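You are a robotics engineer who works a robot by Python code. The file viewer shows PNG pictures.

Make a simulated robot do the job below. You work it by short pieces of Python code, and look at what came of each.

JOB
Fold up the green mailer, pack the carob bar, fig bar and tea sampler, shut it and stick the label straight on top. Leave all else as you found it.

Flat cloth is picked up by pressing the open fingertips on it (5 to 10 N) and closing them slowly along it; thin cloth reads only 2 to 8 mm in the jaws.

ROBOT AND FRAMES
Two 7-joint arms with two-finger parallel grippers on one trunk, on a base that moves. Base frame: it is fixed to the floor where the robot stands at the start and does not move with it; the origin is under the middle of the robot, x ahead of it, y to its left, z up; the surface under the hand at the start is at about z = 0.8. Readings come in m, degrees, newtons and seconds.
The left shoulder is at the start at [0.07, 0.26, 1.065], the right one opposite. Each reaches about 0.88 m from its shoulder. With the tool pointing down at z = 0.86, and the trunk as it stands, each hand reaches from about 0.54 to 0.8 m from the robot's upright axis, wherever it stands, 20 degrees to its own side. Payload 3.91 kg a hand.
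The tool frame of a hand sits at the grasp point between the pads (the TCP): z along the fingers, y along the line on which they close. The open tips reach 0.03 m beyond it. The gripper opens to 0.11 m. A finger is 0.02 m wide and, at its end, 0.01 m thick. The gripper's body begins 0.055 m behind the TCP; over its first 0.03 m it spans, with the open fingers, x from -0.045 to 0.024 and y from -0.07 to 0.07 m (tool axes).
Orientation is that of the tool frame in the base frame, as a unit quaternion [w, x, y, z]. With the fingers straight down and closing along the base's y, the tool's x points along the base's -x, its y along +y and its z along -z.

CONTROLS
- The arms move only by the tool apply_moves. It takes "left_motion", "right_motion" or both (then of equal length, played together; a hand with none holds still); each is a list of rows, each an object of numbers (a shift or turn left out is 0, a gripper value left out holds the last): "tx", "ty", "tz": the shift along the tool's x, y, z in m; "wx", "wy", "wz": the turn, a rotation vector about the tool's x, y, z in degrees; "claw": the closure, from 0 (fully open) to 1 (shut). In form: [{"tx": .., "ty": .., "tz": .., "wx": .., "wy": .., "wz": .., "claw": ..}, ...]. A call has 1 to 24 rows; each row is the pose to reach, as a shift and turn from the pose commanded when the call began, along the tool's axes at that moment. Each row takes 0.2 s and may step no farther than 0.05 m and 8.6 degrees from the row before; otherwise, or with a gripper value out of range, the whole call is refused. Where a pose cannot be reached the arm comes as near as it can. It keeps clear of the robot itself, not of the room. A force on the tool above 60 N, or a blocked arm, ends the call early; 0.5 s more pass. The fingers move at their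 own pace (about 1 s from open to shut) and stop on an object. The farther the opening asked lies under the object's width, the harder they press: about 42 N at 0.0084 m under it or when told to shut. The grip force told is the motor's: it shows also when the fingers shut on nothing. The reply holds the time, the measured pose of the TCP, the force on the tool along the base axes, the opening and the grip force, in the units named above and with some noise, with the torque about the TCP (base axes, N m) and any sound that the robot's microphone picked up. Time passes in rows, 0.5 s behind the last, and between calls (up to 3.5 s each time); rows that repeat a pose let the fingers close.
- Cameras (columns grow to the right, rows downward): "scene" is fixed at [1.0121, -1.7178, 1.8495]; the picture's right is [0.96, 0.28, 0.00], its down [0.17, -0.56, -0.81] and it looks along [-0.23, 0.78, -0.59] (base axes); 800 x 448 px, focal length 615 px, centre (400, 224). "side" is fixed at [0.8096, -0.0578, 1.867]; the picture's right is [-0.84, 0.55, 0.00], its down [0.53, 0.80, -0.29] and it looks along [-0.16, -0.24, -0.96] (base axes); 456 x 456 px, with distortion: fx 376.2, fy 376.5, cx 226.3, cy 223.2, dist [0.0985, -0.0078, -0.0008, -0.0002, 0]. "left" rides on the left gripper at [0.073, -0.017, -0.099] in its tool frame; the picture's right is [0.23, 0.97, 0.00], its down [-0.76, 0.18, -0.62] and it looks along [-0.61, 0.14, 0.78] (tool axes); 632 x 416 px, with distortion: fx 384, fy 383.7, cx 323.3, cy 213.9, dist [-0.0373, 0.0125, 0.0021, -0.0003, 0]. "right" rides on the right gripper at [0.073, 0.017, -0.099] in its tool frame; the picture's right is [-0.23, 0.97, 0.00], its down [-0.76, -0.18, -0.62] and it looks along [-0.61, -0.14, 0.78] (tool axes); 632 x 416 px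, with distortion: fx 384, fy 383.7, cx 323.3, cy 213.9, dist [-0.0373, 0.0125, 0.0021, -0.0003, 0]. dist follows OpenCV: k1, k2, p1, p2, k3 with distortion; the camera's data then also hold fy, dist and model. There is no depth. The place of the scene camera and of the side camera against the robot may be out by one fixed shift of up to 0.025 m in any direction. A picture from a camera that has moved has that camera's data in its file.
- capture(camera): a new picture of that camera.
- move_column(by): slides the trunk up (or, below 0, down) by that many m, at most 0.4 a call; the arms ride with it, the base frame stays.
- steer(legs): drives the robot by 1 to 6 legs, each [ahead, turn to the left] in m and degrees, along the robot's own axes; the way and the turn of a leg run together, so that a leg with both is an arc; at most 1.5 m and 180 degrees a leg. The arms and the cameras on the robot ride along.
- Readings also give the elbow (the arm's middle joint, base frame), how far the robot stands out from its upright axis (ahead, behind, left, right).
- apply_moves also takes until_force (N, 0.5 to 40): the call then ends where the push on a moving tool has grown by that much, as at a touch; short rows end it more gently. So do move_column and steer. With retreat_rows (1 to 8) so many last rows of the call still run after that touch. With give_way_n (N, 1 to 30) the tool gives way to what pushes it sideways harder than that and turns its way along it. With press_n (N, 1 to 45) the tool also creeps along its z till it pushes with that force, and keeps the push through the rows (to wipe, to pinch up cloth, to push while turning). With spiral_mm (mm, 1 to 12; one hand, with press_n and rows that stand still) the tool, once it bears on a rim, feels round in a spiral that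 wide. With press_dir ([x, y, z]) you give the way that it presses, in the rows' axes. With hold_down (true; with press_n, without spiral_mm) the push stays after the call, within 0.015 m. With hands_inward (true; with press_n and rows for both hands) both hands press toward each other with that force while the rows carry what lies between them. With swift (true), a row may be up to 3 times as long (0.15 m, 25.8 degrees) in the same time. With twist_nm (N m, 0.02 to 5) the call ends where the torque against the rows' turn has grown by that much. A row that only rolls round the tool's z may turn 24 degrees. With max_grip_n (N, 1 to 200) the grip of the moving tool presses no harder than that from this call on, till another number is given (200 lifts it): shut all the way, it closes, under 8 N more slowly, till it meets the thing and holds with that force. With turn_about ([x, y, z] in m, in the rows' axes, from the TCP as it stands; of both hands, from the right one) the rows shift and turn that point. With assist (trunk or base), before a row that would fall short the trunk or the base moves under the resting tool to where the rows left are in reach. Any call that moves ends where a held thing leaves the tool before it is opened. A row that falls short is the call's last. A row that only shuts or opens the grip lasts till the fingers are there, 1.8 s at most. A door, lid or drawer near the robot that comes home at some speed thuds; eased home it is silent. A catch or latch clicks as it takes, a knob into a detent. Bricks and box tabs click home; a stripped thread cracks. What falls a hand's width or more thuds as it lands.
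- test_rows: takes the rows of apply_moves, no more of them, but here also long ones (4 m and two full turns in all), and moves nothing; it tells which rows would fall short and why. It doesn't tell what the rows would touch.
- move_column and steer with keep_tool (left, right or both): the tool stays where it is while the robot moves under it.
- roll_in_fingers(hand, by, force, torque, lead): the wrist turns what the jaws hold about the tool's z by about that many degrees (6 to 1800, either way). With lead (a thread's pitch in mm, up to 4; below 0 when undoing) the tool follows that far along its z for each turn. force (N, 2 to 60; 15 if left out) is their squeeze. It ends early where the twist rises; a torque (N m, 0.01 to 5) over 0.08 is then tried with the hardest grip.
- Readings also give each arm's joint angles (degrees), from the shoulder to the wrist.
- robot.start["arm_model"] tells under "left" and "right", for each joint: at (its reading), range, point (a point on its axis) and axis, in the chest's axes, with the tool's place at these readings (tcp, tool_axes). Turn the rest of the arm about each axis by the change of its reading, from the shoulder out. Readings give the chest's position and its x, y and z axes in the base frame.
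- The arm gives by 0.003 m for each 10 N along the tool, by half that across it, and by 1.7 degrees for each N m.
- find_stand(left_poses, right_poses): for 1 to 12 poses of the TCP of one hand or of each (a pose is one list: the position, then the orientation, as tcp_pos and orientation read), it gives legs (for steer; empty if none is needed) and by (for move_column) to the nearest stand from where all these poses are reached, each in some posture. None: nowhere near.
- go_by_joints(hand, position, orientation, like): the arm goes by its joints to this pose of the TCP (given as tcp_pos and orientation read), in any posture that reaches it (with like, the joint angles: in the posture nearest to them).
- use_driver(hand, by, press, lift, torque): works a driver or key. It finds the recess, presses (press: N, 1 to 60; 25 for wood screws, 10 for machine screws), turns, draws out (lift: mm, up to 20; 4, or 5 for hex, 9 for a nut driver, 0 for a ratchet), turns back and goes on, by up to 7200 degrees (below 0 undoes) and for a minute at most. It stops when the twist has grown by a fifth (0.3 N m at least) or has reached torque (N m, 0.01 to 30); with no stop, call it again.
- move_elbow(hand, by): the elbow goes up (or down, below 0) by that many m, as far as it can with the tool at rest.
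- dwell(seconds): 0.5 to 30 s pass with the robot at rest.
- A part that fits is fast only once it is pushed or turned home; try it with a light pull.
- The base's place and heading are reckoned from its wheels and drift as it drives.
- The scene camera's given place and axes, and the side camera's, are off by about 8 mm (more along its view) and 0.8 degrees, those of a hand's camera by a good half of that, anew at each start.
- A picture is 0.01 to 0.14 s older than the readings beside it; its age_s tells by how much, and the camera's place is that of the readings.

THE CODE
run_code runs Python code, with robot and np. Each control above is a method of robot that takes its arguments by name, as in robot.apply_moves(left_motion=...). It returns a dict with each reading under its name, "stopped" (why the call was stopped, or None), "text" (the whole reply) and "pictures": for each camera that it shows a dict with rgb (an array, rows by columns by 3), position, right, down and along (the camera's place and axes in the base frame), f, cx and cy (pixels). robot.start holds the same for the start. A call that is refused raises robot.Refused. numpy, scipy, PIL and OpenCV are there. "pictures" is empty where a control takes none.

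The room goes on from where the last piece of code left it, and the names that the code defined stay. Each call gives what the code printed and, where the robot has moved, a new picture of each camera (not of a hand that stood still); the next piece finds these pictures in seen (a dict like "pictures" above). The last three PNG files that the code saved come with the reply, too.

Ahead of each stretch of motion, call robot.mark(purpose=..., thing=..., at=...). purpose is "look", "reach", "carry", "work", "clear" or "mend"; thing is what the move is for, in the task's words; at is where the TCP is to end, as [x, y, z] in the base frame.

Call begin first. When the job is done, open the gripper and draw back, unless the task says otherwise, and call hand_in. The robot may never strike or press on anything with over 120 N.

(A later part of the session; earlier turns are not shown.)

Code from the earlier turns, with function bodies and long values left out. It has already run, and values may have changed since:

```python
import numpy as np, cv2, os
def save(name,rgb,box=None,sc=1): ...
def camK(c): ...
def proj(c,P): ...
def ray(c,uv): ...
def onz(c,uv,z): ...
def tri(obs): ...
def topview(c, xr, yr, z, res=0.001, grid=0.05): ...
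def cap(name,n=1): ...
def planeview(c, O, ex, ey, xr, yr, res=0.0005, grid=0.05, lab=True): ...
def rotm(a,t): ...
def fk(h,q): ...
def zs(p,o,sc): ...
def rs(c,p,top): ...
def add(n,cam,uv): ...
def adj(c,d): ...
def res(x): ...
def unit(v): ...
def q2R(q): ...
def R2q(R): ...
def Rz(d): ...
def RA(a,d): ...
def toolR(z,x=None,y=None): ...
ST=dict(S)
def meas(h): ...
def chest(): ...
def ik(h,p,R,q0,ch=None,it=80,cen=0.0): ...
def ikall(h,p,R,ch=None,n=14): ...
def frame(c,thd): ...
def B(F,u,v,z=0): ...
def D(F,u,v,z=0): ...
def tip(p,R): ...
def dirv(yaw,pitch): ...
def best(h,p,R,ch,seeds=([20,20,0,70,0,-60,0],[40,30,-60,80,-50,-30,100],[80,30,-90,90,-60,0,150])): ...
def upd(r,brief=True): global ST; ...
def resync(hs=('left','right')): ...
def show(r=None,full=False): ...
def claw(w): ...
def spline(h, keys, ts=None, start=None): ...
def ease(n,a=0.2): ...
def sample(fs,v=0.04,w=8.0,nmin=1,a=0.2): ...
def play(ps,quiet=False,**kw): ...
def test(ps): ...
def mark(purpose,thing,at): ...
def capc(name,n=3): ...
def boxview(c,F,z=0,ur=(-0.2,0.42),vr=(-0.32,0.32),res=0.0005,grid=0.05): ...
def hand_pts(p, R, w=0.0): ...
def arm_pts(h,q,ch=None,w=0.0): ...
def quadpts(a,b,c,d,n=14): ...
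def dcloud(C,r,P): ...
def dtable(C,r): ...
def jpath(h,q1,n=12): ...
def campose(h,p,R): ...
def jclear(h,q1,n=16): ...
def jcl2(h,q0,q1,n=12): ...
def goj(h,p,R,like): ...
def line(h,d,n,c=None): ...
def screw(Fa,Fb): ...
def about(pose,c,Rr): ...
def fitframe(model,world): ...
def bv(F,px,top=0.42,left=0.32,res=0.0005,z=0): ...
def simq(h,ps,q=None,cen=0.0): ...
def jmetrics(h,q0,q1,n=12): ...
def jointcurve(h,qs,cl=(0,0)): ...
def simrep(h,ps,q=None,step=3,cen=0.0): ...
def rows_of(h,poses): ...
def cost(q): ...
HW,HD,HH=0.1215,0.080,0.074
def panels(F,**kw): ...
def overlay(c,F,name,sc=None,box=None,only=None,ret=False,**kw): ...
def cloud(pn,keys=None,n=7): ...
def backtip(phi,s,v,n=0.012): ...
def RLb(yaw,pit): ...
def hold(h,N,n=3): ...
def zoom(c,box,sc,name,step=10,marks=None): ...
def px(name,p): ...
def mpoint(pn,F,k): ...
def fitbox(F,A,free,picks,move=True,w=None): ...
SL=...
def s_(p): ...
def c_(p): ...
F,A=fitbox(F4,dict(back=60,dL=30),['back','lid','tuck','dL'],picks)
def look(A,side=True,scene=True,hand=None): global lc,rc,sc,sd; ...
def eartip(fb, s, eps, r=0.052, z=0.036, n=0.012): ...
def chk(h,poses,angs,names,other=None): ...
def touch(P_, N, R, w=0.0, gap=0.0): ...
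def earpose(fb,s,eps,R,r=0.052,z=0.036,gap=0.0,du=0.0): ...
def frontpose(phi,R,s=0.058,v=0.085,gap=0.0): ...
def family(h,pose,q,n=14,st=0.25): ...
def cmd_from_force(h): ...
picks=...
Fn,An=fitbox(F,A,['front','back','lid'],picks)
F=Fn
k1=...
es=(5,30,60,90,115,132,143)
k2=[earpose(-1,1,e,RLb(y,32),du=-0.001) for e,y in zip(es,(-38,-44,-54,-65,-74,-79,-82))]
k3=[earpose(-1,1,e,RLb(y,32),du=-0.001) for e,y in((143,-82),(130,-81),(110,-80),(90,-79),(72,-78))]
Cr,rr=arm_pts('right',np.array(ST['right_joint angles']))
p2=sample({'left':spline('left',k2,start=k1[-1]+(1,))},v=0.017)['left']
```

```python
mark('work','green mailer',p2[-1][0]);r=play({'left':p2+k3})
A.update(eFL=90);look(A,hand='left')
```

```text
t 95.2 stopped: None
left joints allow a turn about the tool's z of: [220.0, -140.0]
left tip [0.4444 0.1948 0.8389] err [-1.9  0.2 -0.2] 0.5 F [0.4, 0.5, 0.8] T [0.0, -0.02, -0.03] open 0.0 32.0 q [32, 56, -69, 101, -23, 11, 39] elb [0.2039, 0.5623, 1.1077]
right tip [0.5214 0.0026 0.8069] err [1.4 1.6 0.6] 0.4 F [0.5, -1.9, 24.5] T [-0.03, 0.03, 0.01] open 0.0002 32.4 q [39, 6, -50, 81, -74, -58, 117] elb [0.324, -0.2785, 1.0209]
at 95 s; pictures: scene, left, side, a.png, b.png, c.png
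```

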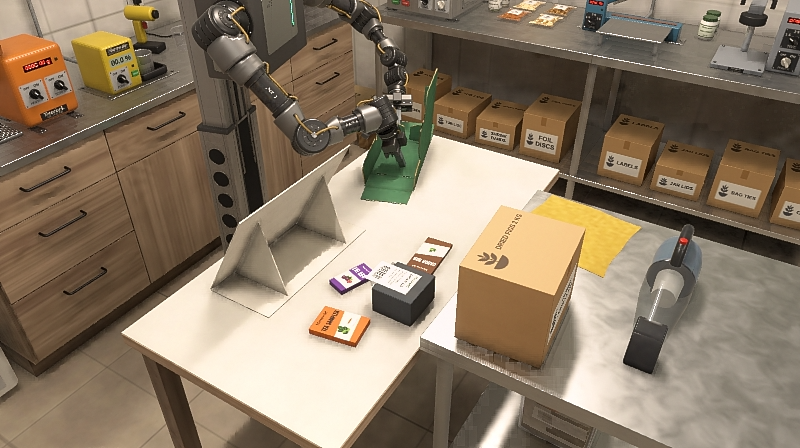

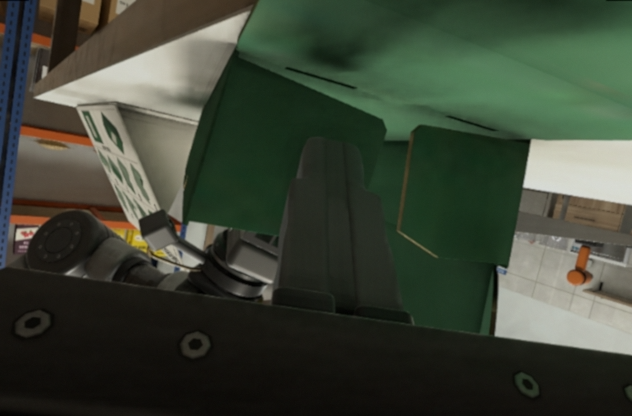

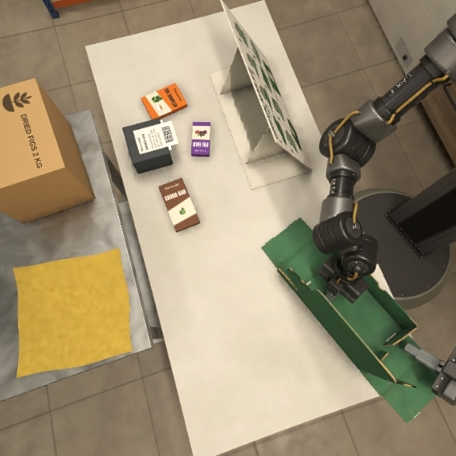

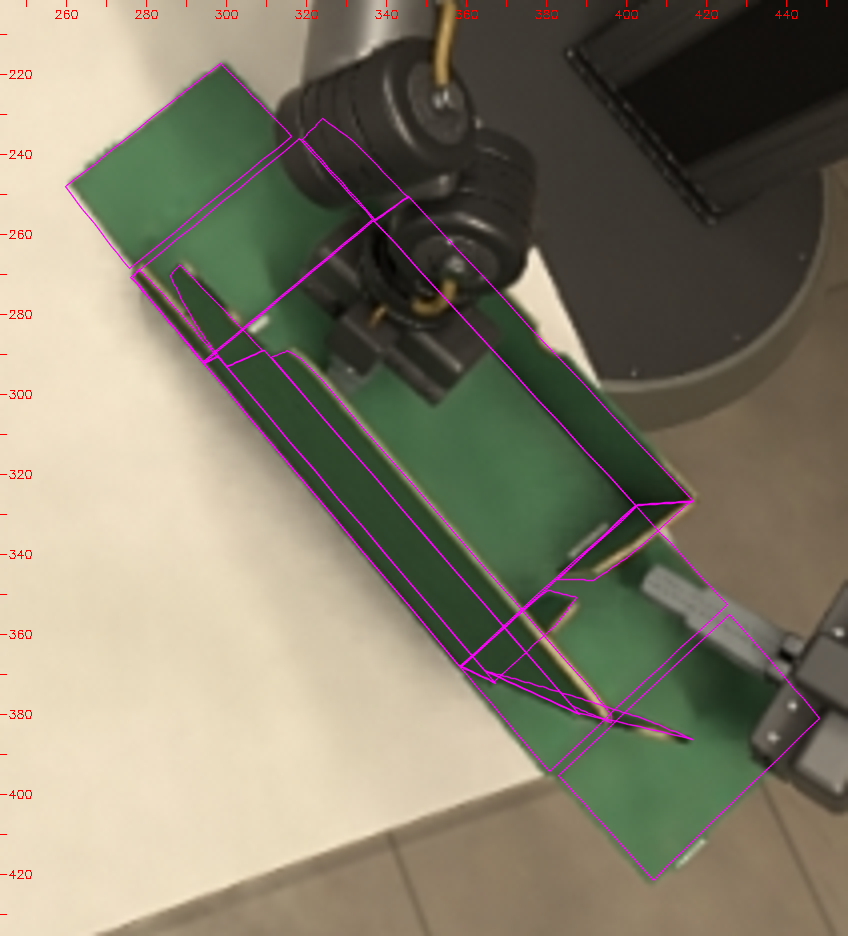

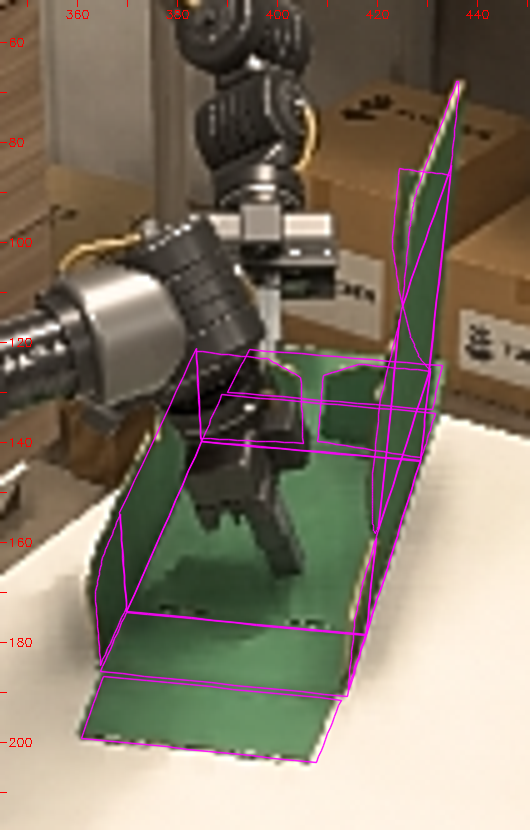

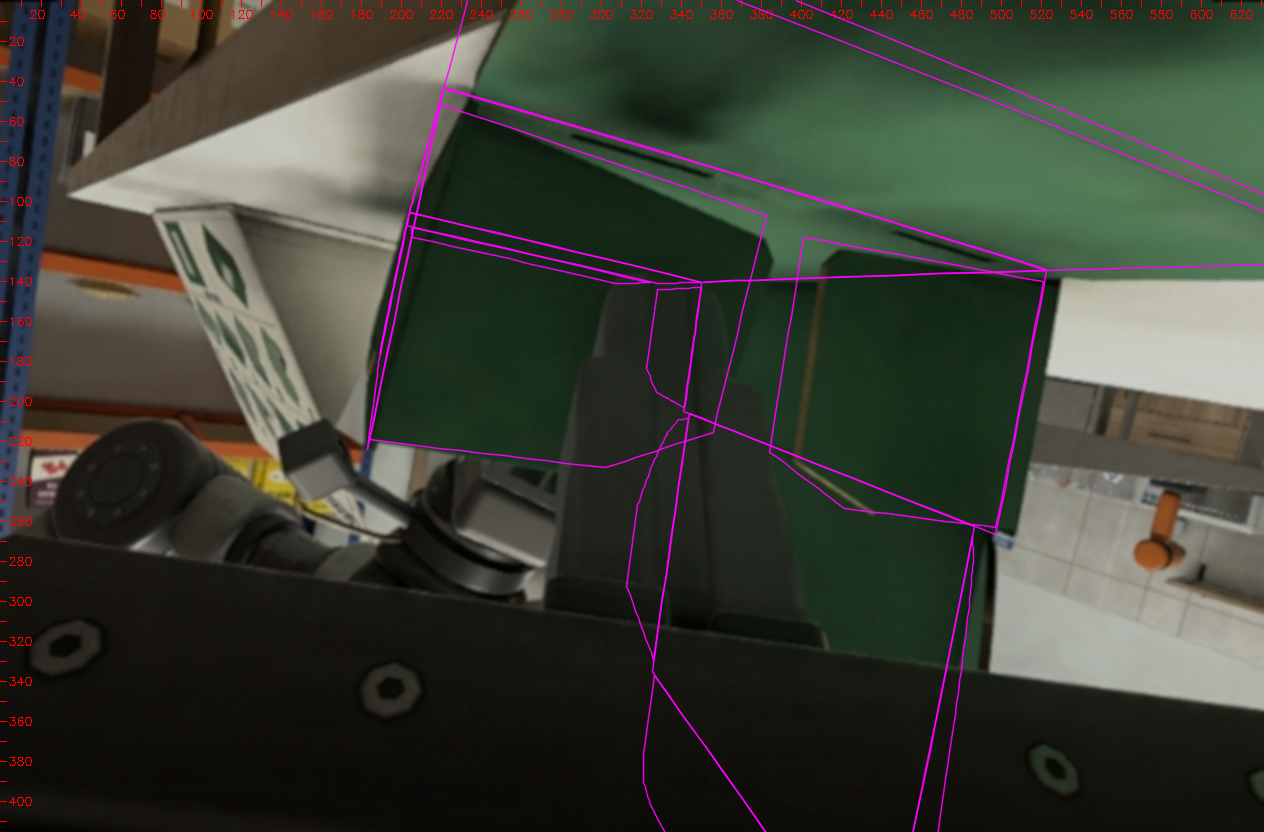

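```python
A.update(front=86,eFL=94,back=86,lid=0,dL=39)
def lidframe(A_=None,F_=None):
    A_=A_ or A;F_=F_ or F
    b=np.radians(A_['back']);t=np.radians(A_['back']+A_.get('lid',0))
    o=B(F_,HD+HH*np.cos(b),0,HH*np.sin(b));es_=D(F_,np.cos(t),0,np.sin(t));en=D(F_,-np.sin(t),0,np.cos(t))
    return o,es_,D(F_,0,1,0),en     # origin, up along the lid, left, inward normal
def dustpose(side,delta,back=0.0,w=0.003,s=0.095,x=0.022,pit=45,A_=None):
    o,es_,ev_,en=lidframe(A_);d=np.radians(delta)
    ex=side*ev_*np.cos(d)+en*np.sin(d);nn=-side*ev_*np.sin(d)+en*np.cos(d)
    p=np.radians(pit);z=-ex*np.cos(p)-es_*np.sin(p);R=toolR(z,x=ex*np.sin(p)-es_*np.cos(p))
    return tip(o+side*0.113*ev_-0.001*en+s*es_+x*ex-back*z,R)+(claw(w),)
kd0=[tip(B(F,-0.035,0.185,0.075),RLb(-70,36))+(claw(0.01),),dustpose(1,45,0.085,0.03,s=0.07),dustpose(1,39,0.055,0.03),dustpose(1,39,0.0,0.022)]
p0=sample({'left':spline('left',kd0)},v=0.03)['left']
p1=[dustpose(1,39,0,0.003)]+[dustpose(1,d) for d in(36,29,21,13,5,-3,-11,-19,-25,-27,-27,-22,-14,-6)]+[dustpose(1,1,0,0.012),dustpose(1,6,0,0.022),dustpose(1,8,0,0.03)]
print(len(p0));r=test({'left':p0+p1});dm,em,out=simrep('left',p0+p1,step=4,cen=0.1)
chk('left',p0[2::2]+[p0[-1]]+p1[::4],[dict(dL=39)]*(len(p0[2::2])+1)+[dict(dL=d) for d in(39,13,-19,-22,6)],('dL','lid','tuck','eBL','eFL'),(Cr,rr))
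```

```text
15
every row is in reach
   0 [ 31.  57. -68. 102. -24.   9.  40.] 0.0000 [0.2  0.56 1.11] card 0.524 table 0.038
   4 [ 30.  66. -60. 118. -26.  -7.  56.] 0.0000 [0.17 0.6  1.15] card 0.558 table 0.102
   8 [ 53.  61. -60. 128. -53. -24.  98.] 0.0000 [0.24 0.58 1.19] card 0.559 table 0.196
   12 [ 62.  54. -69. 115. -51. -18.  92.] 0.0000 [0.29 0.55 1.2 ] card 0.540 table 0.189
   16 [ 61.  52. -71. 111. -48. -16.  86.] 0.0000 [0.3  0.54 1.19] card 0.532 table 0.168
   20 [ 71.  47. -79.  88. -54.  19.  53.] 0.0000 [0.33 0.52 1.21] card 0.553 table 0.166
   24 [  87.   27. -112.   55.  -60.   57.   18.] 0.0000 [0.42 0.41 1.27] card 0.567 table 0.165
   28 [ 82.  37. -98.  68. -57.  41.  32.] 0.0000 [0.38 0.46 1.25] card 0.565 table 0.166
   32 [ 72.  48. -82.  91. -50.  17.  58.] 0.0000 [0.33 0.52 1.22] card 0.551 table 0.166
{'dL': 39} {'dL': 0.099, 'lid': 0.129, 'tuck': 0.197, 'eBL': 0.07, 'eFL': 0.057} table 0.062 other 0.185
{'dL': 39} {'dL': 0.079, 'lid': 0.128, 'tuck': 0.181, 'eBL': 0.086, 'eFL': 0.069} table 0.102 other 0.183
{'dL': 39} {'dL': 0.051, 'lid': 0.114, 'tuck': 0.138, 'eBL': 0.112, 'eFL': 0.1} table 0.155 other 0.181
{'dL': 39} {'dL': 0.03, 'lid': 0.094, 'tuck': 0.102, 'eBL': 0.135, 'eFL': 0.138} table 0.196 other 0.183
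{'dL': 39} {'dL': 0.016, 'lid': 0.067, 'tuck': 0.072, 'eBL': 0.14, 'eFL': 0.155} table 0.208 other 0.183
{'dL': 39} {'dL': 0.006, 'lid': 0.036, 'tuck': 0.049, 'eBL': 0.119, 'eFL': 0.145} table 0.190 other 0.166
{'dL': 39} {'dL': 0.005, 'lid': 0.023, 'tuck': 0.051, 'eBL': 0.096, 'eFL': 0.128} table 0.169 other 0.153
{'dL': 39} {'dL': 0.005, 'lid': 0.023, 'tuck': 0.051, 'eBL': 0.096, 'eFL': 0.128} table 0.169 other 0.153
{'dL': 39} {'dL': -0.003, 'lid': 0.02, 'tuck': 0.05, 'eBL': 0.096, 'eFL': 0.133} table 0.169 other 0.161
{'dL': 13} {'dL': -0.004, 'lid': 0.02, 'tuck': 0.051, 'eBL': 0.097, 'eFL': 0.139} table 0.168 other 0.172
{'dL': -19} {'dL': -0.004, 'lid': 0.021, 'tuck': 0.051, 'eBL': 0.097, 'eFL': 0.148} table 0.167 other 0.181
{'dL': -22} {'dL': -0.004, 'lid': 0.021, 'tuck': 0.051, 'eBL': 0.097, 'eFL': 0.149} table 0.167 other 0.182
{'dL': 6} {'dL': 0.005, 'lid': 0.023, 'tuck': 0.052, 'eBL': 0.097, 'eFL': 0.136} table 0.167 other 0.169
at 95 s; pictures: scene, side
```

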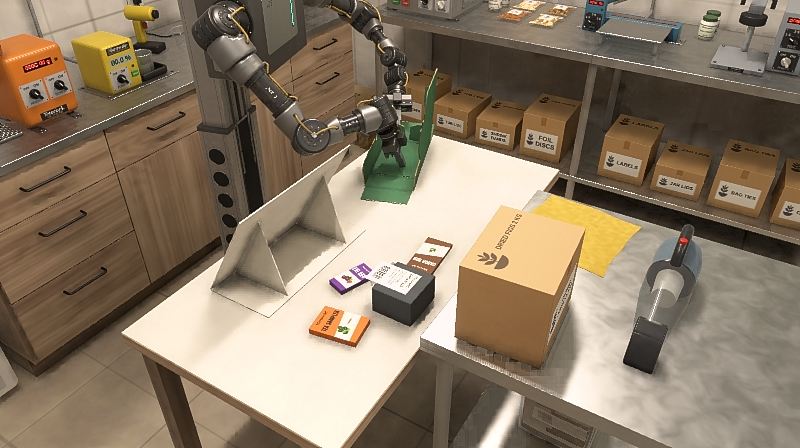

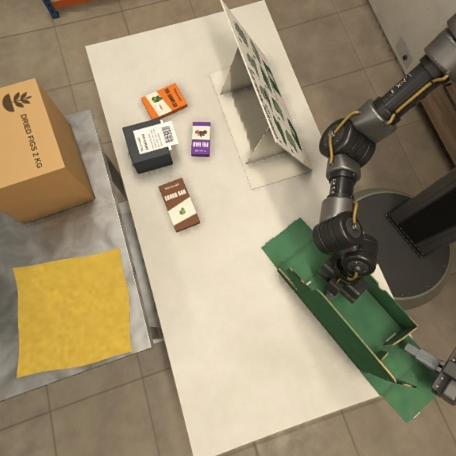

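```python
mark('mend','green mailer',p0[-1][0]);r=play({'left':p0})
look(A,hand='left')
```

```text
t 99.0 stopped: None
left joints allow a turn about the tool's z of: [260.0, -80.0]
left tip [0.5598 0.193  0.971 ] err [-0.2  0.4 -1.5] 0.1 F [0.0, -0.3, 0.2] T [0.03, 0.02, -0.02] open 0.0218 0.0 q [56, 51, -63, 112, -52, -20, 88] elb [0.2958, 0.533, 1.1664]
right tip [0.5213 0.0026 0.8069] err [1.4 1.6 0.6] 0.4 F [0.3, -1.8, 23.7] T [-0.03, -0.03, -0.02] open 0.0002 32.0 q [39, 6, -50, 81, -74, -58, 117] elb [0.3258, -0.2772, 1.0174]
at 99 s; pictures: scene, left, side, a.png, b.png, c.png
```

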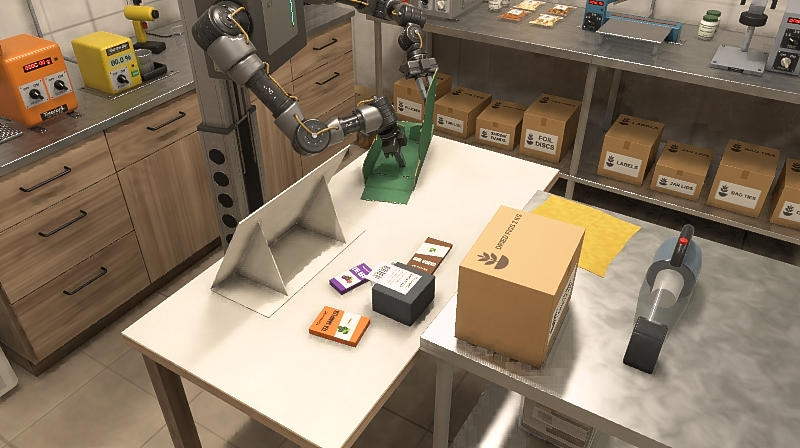

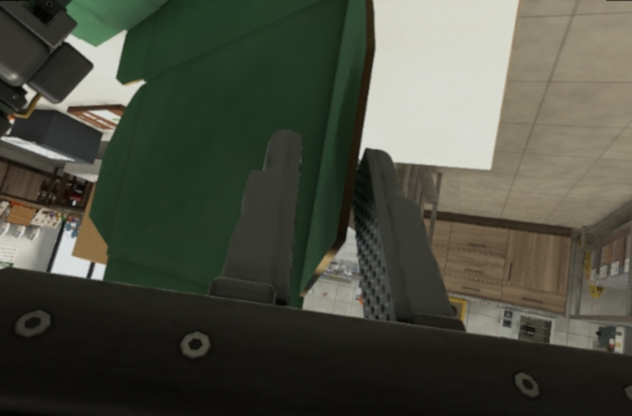

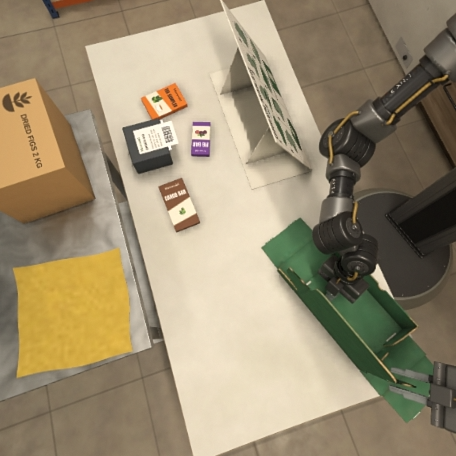

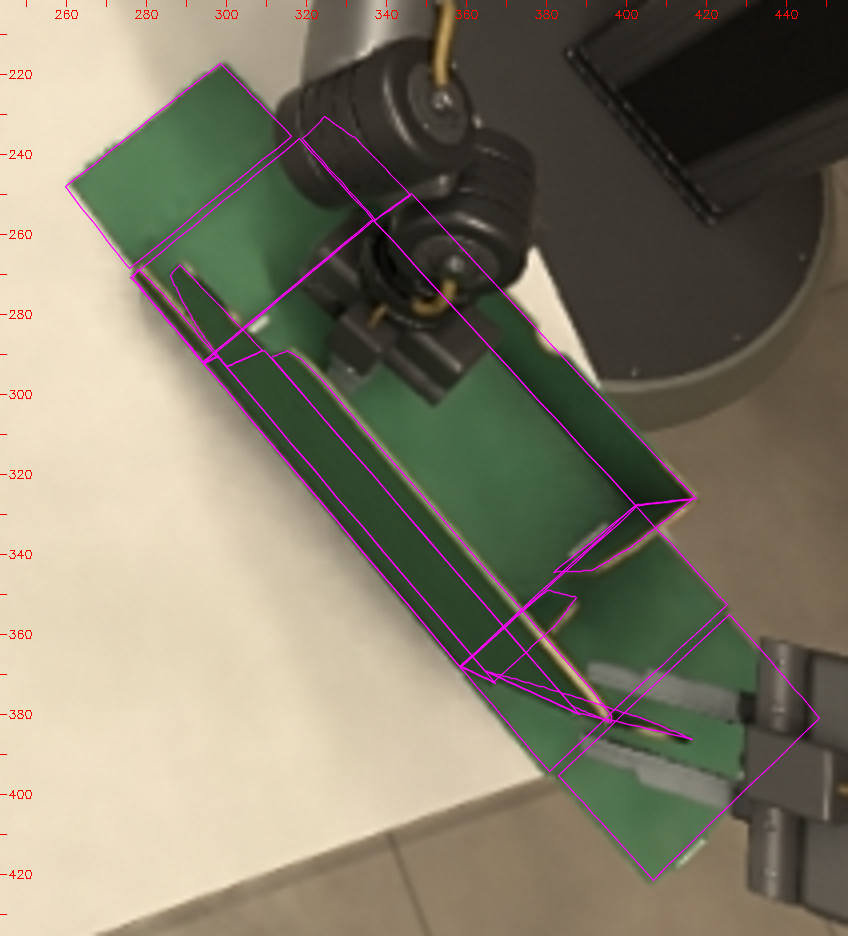

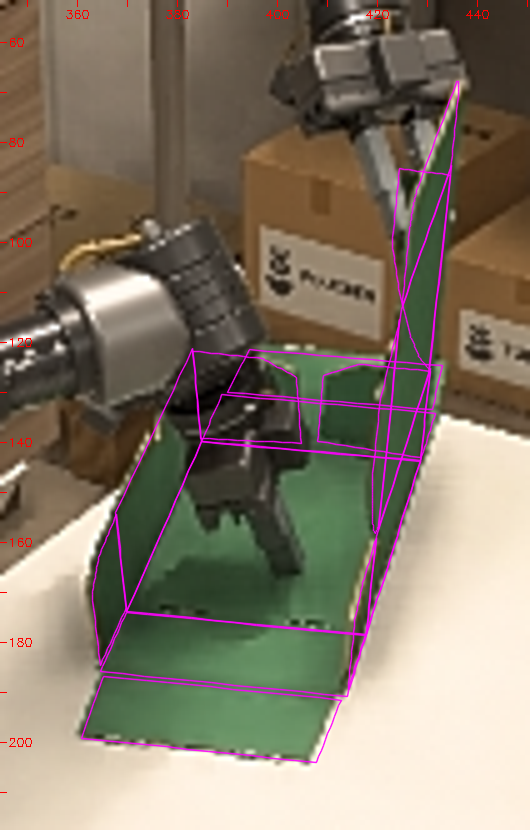

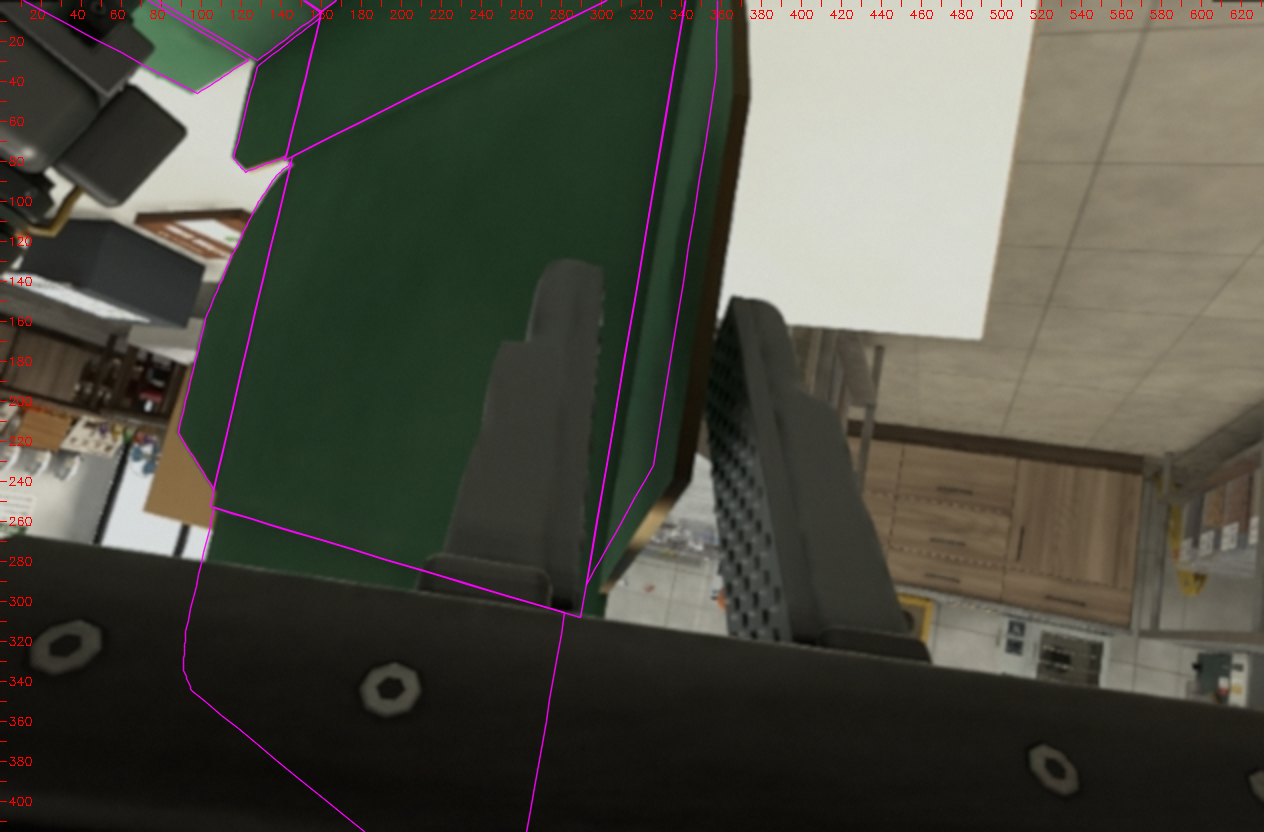

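```python
mark('mend','green mailer',p1[10][0]);r=play({'left':p1})
A.update(dL=8);look(A,hand='left')
```

```text
t 103.4 stopped: None
left joints allow a turn about the tool's z of: [240.0, -120.0]
left tip [0.571  0.2004 0.9718] err [0.7 2.1 0. ] 0.5 F [0.1, -0.6, 0.0] T [-0.01, 0.01, 0.01] open 0.0301 0.3 q [66, 47, -71, 90, -57, 14, 55] elb [0.3269, 0.5144, 1.1964]
right tip [0.5214 0.0026 0.8069] err [1.4 1.6 0.6] 0.4 F [0.0, -2.4, 24.2] T [-0.02, -0.01, 0.0] open 0.0002 32.4 q [39, 6, -50, 81, -74, -58, 117] elb [0.3239, -0.2795, 1.0225]
at 103 s; pictures: scene, left, side, a.png, b.png, c.png
```

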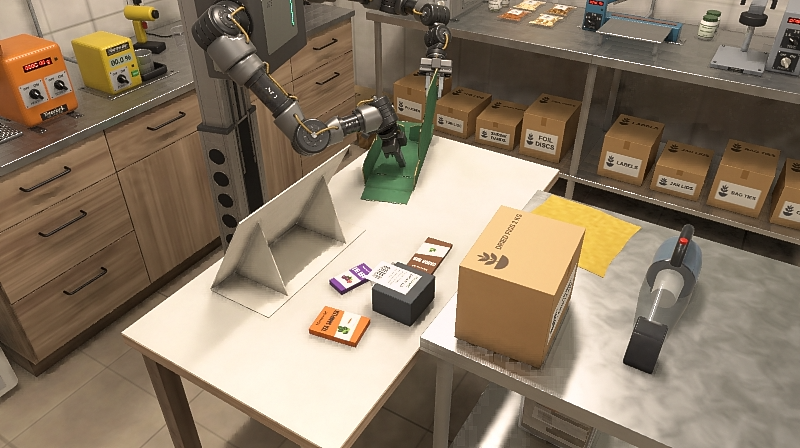

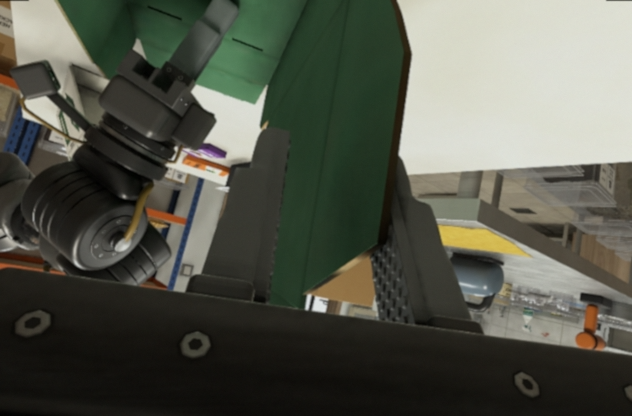

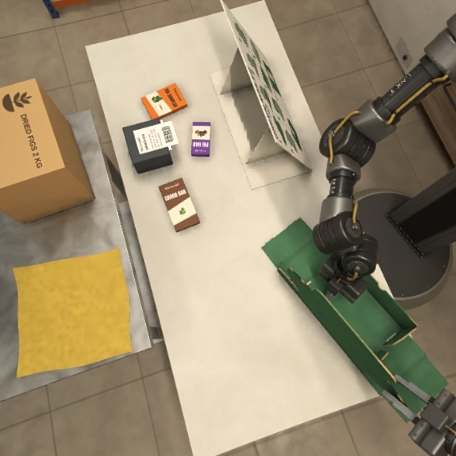

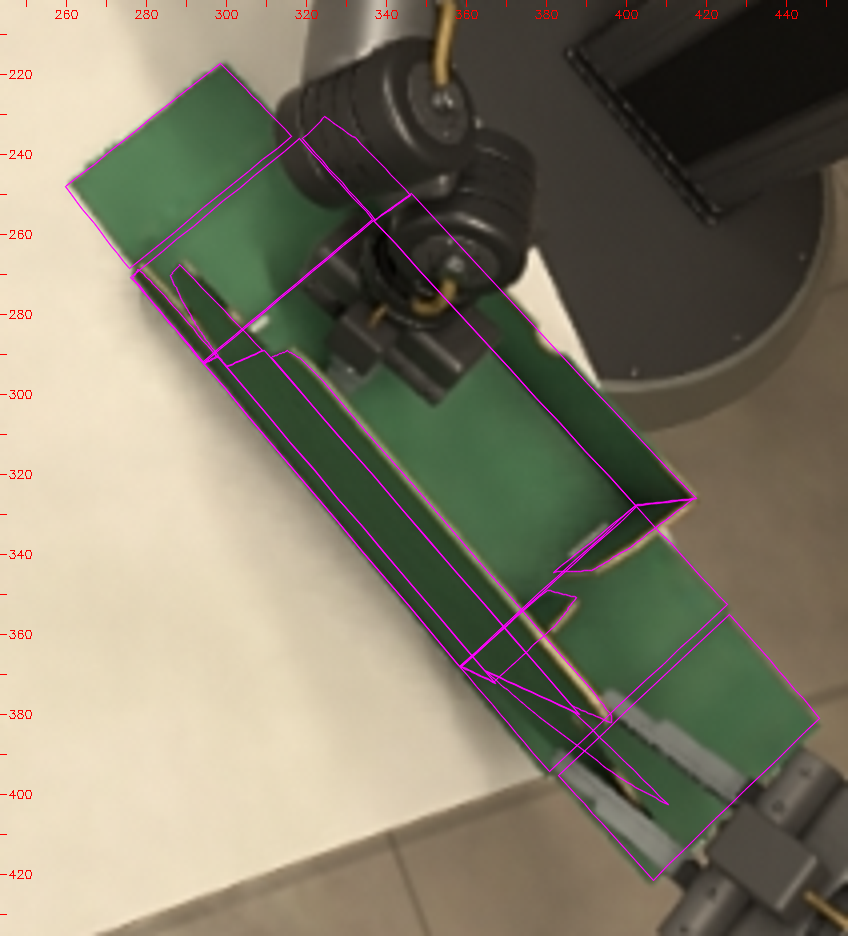

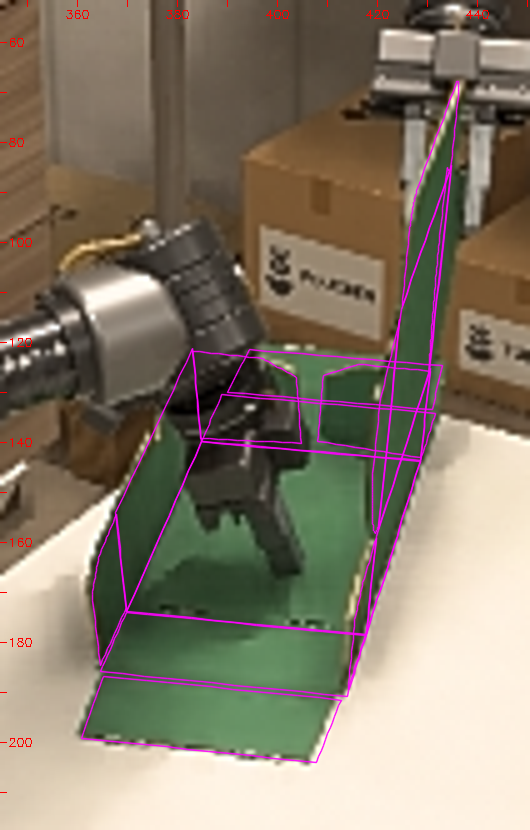

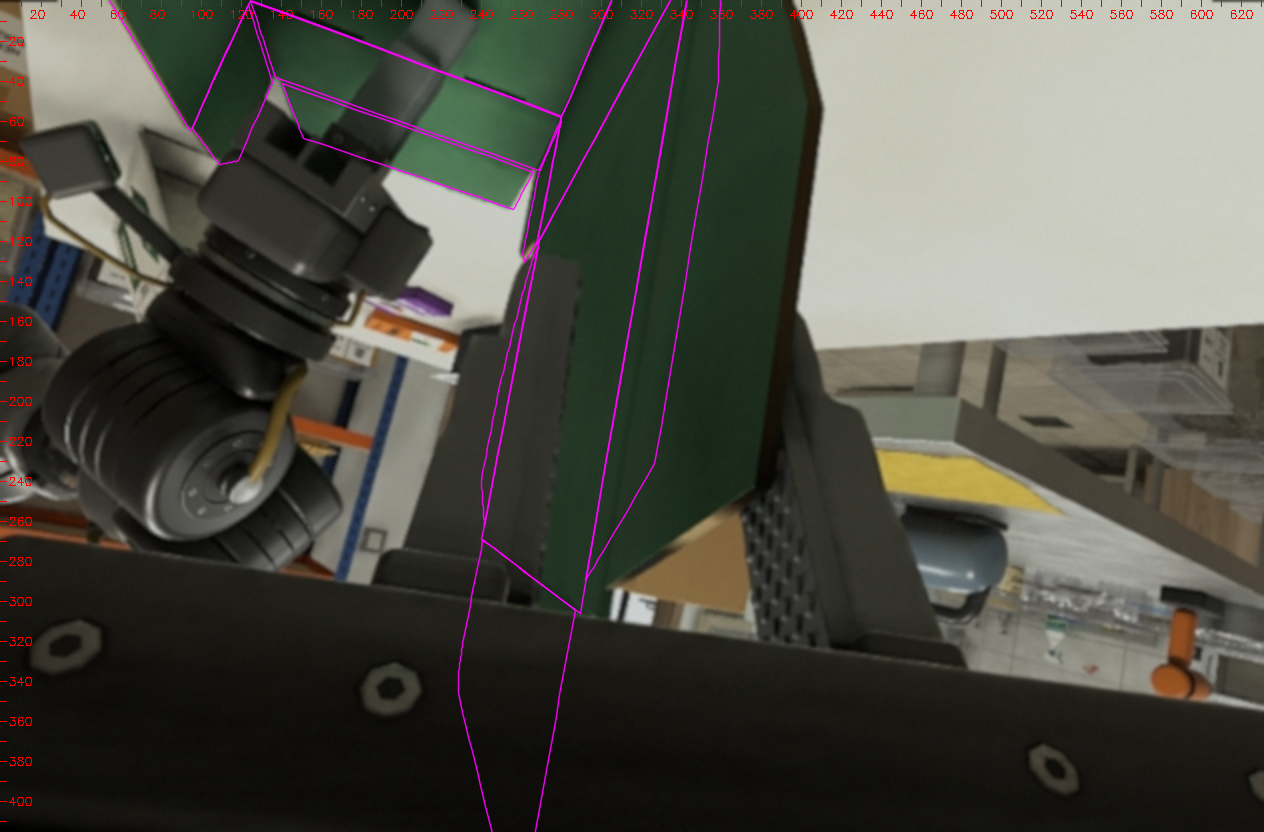

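```python
A.update(dL=-3)
def sideR(s,p,tau):
    p_,t=np.radians([p,tau]);d=D(F,0,-s*np.cos(p_),-np.sin(p_));z=np.cos(t)*d+np.sin(t)*D(F,1,0,0)
    return toolR(z,x=D(F,-1,0,0))
def mvec(s,p): p_=np.radians(p);return D(F,0,s*np.sin(p_),-np.cos(p_))
def Upose(s,v,z,p,w,u,tau):   # by the centre of the upper (inner) fingertip
    return tip(B(F,u,s*v,z)+(w/2+0.005)*mvec(s,p),sideR(s,p,tau))+(claw(w),)
def Lpose(s,v,z,p,w,u,tau):   # by the innermost point of the lower (outer) fingertip
    R=sideR(s,p,tau);sup=0.009*abs(R[:,0]@D(F,0,1,0))
    return tip(B(F,u,s*(v+sup),z)-(w/2)*mvec(s,p),R)+(claw(w),)
def sidekeys(s,u0=0.0,u1=-0.005,tau=18):
    k_in=[Upose(s,0.298,0.025,28,0,u0,tau),Upose(s,0.292,-0.008,24,0,u0,tau),Upose(s,0.264,-0.019,22,0,u0,tau)]
    k_up=[Upose(s,0.254,0.030,22,0,u0,tau),Upose(s,0.231,0.078,23,0.018,u0,tau),Upose(s,0.190,0.111,24,0.05,u1,tau),Upose(s,0.142,0.123,25,0.07,u1,tau),
          Lpose(s,0.133,0.052,27,0.07,u1,tau),Lpose(s,0.1265,0.05,40,0.066,u1,tau)]
    k_ov=[Lpose(s,0.1262,0.05,58,0.06,u1,tau),Lpose(s,0.1262,0.047,74,0.055,u1,tau),Lpose(s,0.1262,0.035,84,0.044,u1,tau),Lpose(s,0.1262,0.024,90,0.028,u1,tau)]
    return k_in,k_up,k_ov
k_in,k_up,k_ov=sidekeys(1)
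k_out=[dustpose(1,4,0.04,0.028),dustpose(1,8,0.075,0.02,s=0.07),tip(B(F,0.03,0.27,0.11),sideR(1,38,15))+(1,)]
pA=sample({'left':spline('left',k_out+k_in)},v=0.035)['left']
pB=sample({'left':spline('left',k_up,start=k_in[-1])},v=0.02)['left']
pC=sample({'left':spline('left',k_ov,start=k_up[-1])},v=0.016)['left']
print(len(pA),len(pB),len(pC));r=test({'left':pA+pB+pC});dm,em,out=simrep('left',pA+pB+pC,step=6,cen=0.1)
chk('left',k_out+k_in,[{}]*6,('dL','iL','lid'),(Cr,rr))
chk('left',k_up+k_ov,[dict(sL=a,r1L=b/2,r2L=b/2) for a,b in((12,10),(28,24),(45,38),(62,50),(80,50),(88,55),(88,85),(88,105),(88,135),(88,155))],('dL','iL','sL','lid','front'),(Cr,rr))
```

```text
27 20 8
every row is in reach
   0 [ 68.  48. -75.  90. -56.  16.  55.] 0.0000 [0.33 0.52 1.21] card 0.554 table 0.171
   6 [ 70.  60. -78.  97. -50.  19.  68.] 0.0000 [0.27 0.57 1.23] card 0.615 table 0.192
   12 [ 56.  66. -69. 102. -45.  14. 107.] 0.0000 [0.22 0.59 1.21] card 0.633 table 0.158
   18 [ 33.  68. -55.  97. -36.  19. 123.] 0.0000 [0.18 0.6  1.17] card 0.659 table 0.108
   24 [ 17.  52. -46.  68. -33.  42. 102.] 0.0000 [0.16 0.55 1.07] card 0.664 table 0.039
   30 [ 11.  52. -34.  77. -40.  34. 103.] 0.0000 [0.14 0.55 1.06] card 0.643 table 0.037
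   36 [  7.  51. -23.  99. -43.  16. 115.] 0.0000 [0.12 0.55 1.06] card 0.582 table 0.054
   42 [ 12.  43. -27. 106. -46.  -5. 118.] 0.0000 [0.15 0.5  1.02] card 0.497 table 0.052
   48 [ 25.  43. -40. 113. -55. -27. 129.] 0.0000 [0.21 0.5  1.05] card 0.481 table 0.051
   54 [ 64.  25. -93. 106. -81. -44. 172.] 0.0091 [0.39 0.39 1.15] card 0.434 table 0.025
{} {'dL': 0.005, 'iL': 0.199, 'lid': 0.051} table 0.195 other 0.202
{} {'dL': 0.01, 'iL': 0.195, 'lid': 0.074} table 0.196 other 0.221
{} {'dL': 0.111, 'iL': 0.103, 'lid': 0.163} table 0.119 other 0.272
{} {'dL': 0.183, 'iL': 0.031, 'lid': 0.208} table 0.069 other 0.310
{} {'dL': 0.196, 'iL': 0.016, 'lid': 0.212} table 0.057 other 0.314
{} {'dL': 0.182, 'iL': 0.006, 'lid': 0.194} table 0.031 other 0.292
{'sL': 12, 'r1L': 5.0, 'r2L': 5.0} {'dL': 0.15, 'iL': 0.0, 'sL': 0.059, 'lid': 0.169, 'front': 0.153} table 0.034 other 0.267
{'sL': 28, 'r1L': 12.0, 'r2L': 12.0} {'dL': 0.117, 'iL': 0.002, 'sL': 0.055, 'lid': 0.145, 'front': 0.135} table 0.052 other 0.236
{'sL': 45, 'r1L': 19.0, 'r2L': 19.0} {'dL': 0.096, 'iL': 0.004, 'sL': 0.038, 'lid': 0.119, 'front': 0.108} table 0.053 other 0.193
{'sL': 62, 'r1L': 25.0, 'r2L': 25.0} {'dL': 0.09, 'iL': 0.004, 'sL': 0.02, 'lid': 0.095, 'front': 0.09} table 0.048 other 0.146
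{'sL': 80, 'r1L': 25.0, 'r2L': 25.0} {'dL': 0.088, 'iL': 0.0, 'sL': 0.005, 'lid': 0.088, 'front': 0.07} table 0.045 other 0.105
{'sL': 88, 'r1L': 27.5, 'r2L': 27.5} {'dL': 0.085, 'iL': -0.005, 'sL': 0.005, 'lid': 0.087, 'front': 0.066} table 0.045 other 0.085
{'sL': 88, 'r1L': 42.5, 'r2L': 42.5} {'dL': 0.084, 'iL': -0.001, 'sL': 0.004, 'lid': 0.086, 'front': 0.064} table 0.048 other 0.074
{'sL': 88, 'r1L': 52.5, 'r2L': 52.5} {'dL': 0.082, 'iL': -0.004, 'sL': 0.002, 'lid': 0.082, 'front': 0.059} table 0.047 other 0.070
{'sL': 88, 'r1L': 67.5, 'r2L': 67.5} {'dL': 0.081, 'iL': -0.001, 'sL': -0.001, 'lid': 0.081, 'front': 0.052} table 0.036 other 0.051
{'sL': 88, 'r1L': 77.5, 'r2L': 77.5} {'dL': 0.08, 'iL': -0.004, 'sL': -0.004, 'lid': 0.08, 'front': 0.042} table 0.026 other 0.046
at 103 s; pictures: scene, side
```

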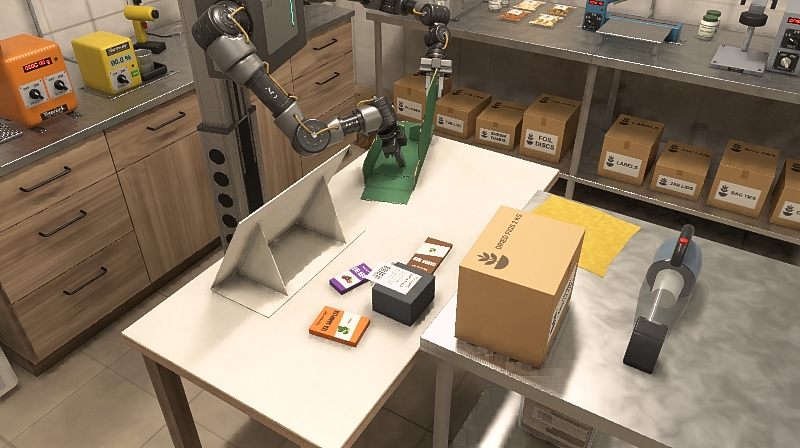

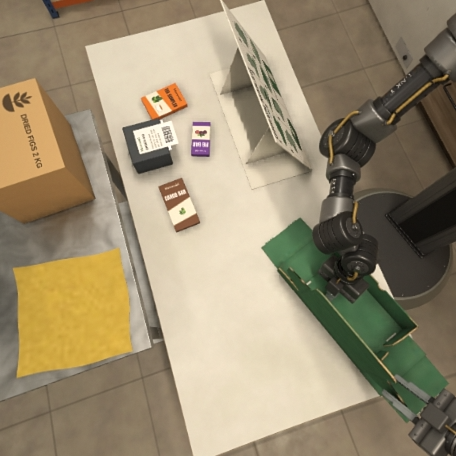

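```python
mark('reach','green mailer',pA[-1][0]);r=play({'left':pA})
if not r['stopped']:
    mark('work','green mailer',pB[-1][0]);r=play({'left':pB})
A.update(sL=88,r1L=30,r2L=30);look(A,hand='left')
```

```text
t 109.7 stopped: None
left joints allow a turn about the tool's z of: [340.0, -100.0]
left tip [0.4659 0.32   0.7788] err [-2.   0.1 -0.5] 0.4 F [0.2, 0.2, 0.5] T [0.03, 0.02, -0.02] open 0.0002 30.0 q [21, 54, -60, 71, -18, 42, 112] elb [0.1725, 0.5511, 1.0779]
right tip [0.5213 0.0026 0.8069] err [1.4 1.6 0.6] 0.4 F [-0.5, -2.5, 24.7] T [0.0, 0.01, -0.02] open 0.0002 32.6 q [39, 6, -50, 81, -74, -58, 117] elb [0.3258, -0.2748, 1.0248]
t 114.1 stopped: None
left joints allow a turn about the tool's z of: [310.0, -40.0]
left tip [0.4784 0.1605 0.8803] err [-0.3 -1.1  1.8] 0.5 F [1.4, 0.6, 3.4] T [-0.14, 0.02, 0.04] open 0.0669 1.6 q [32, 52, -60, 111, -30, -12, 128] elb [0.216, 0.5471, 1.0932]
right tip [0.5213 0.0027 0.8069] err [1.4 1.6 0.6] 0.4 F [-0.2, -0.9, 24.0] T [-0.02, -0.01, -0.02] open 0.0002 32.4 q [39, 6, -50, 81, -74, -58, 117] elb [0.3258, -0.2748, 1.0248]
at 114 s; pictures: scene, left, side, a.png, b.png, c.png
```

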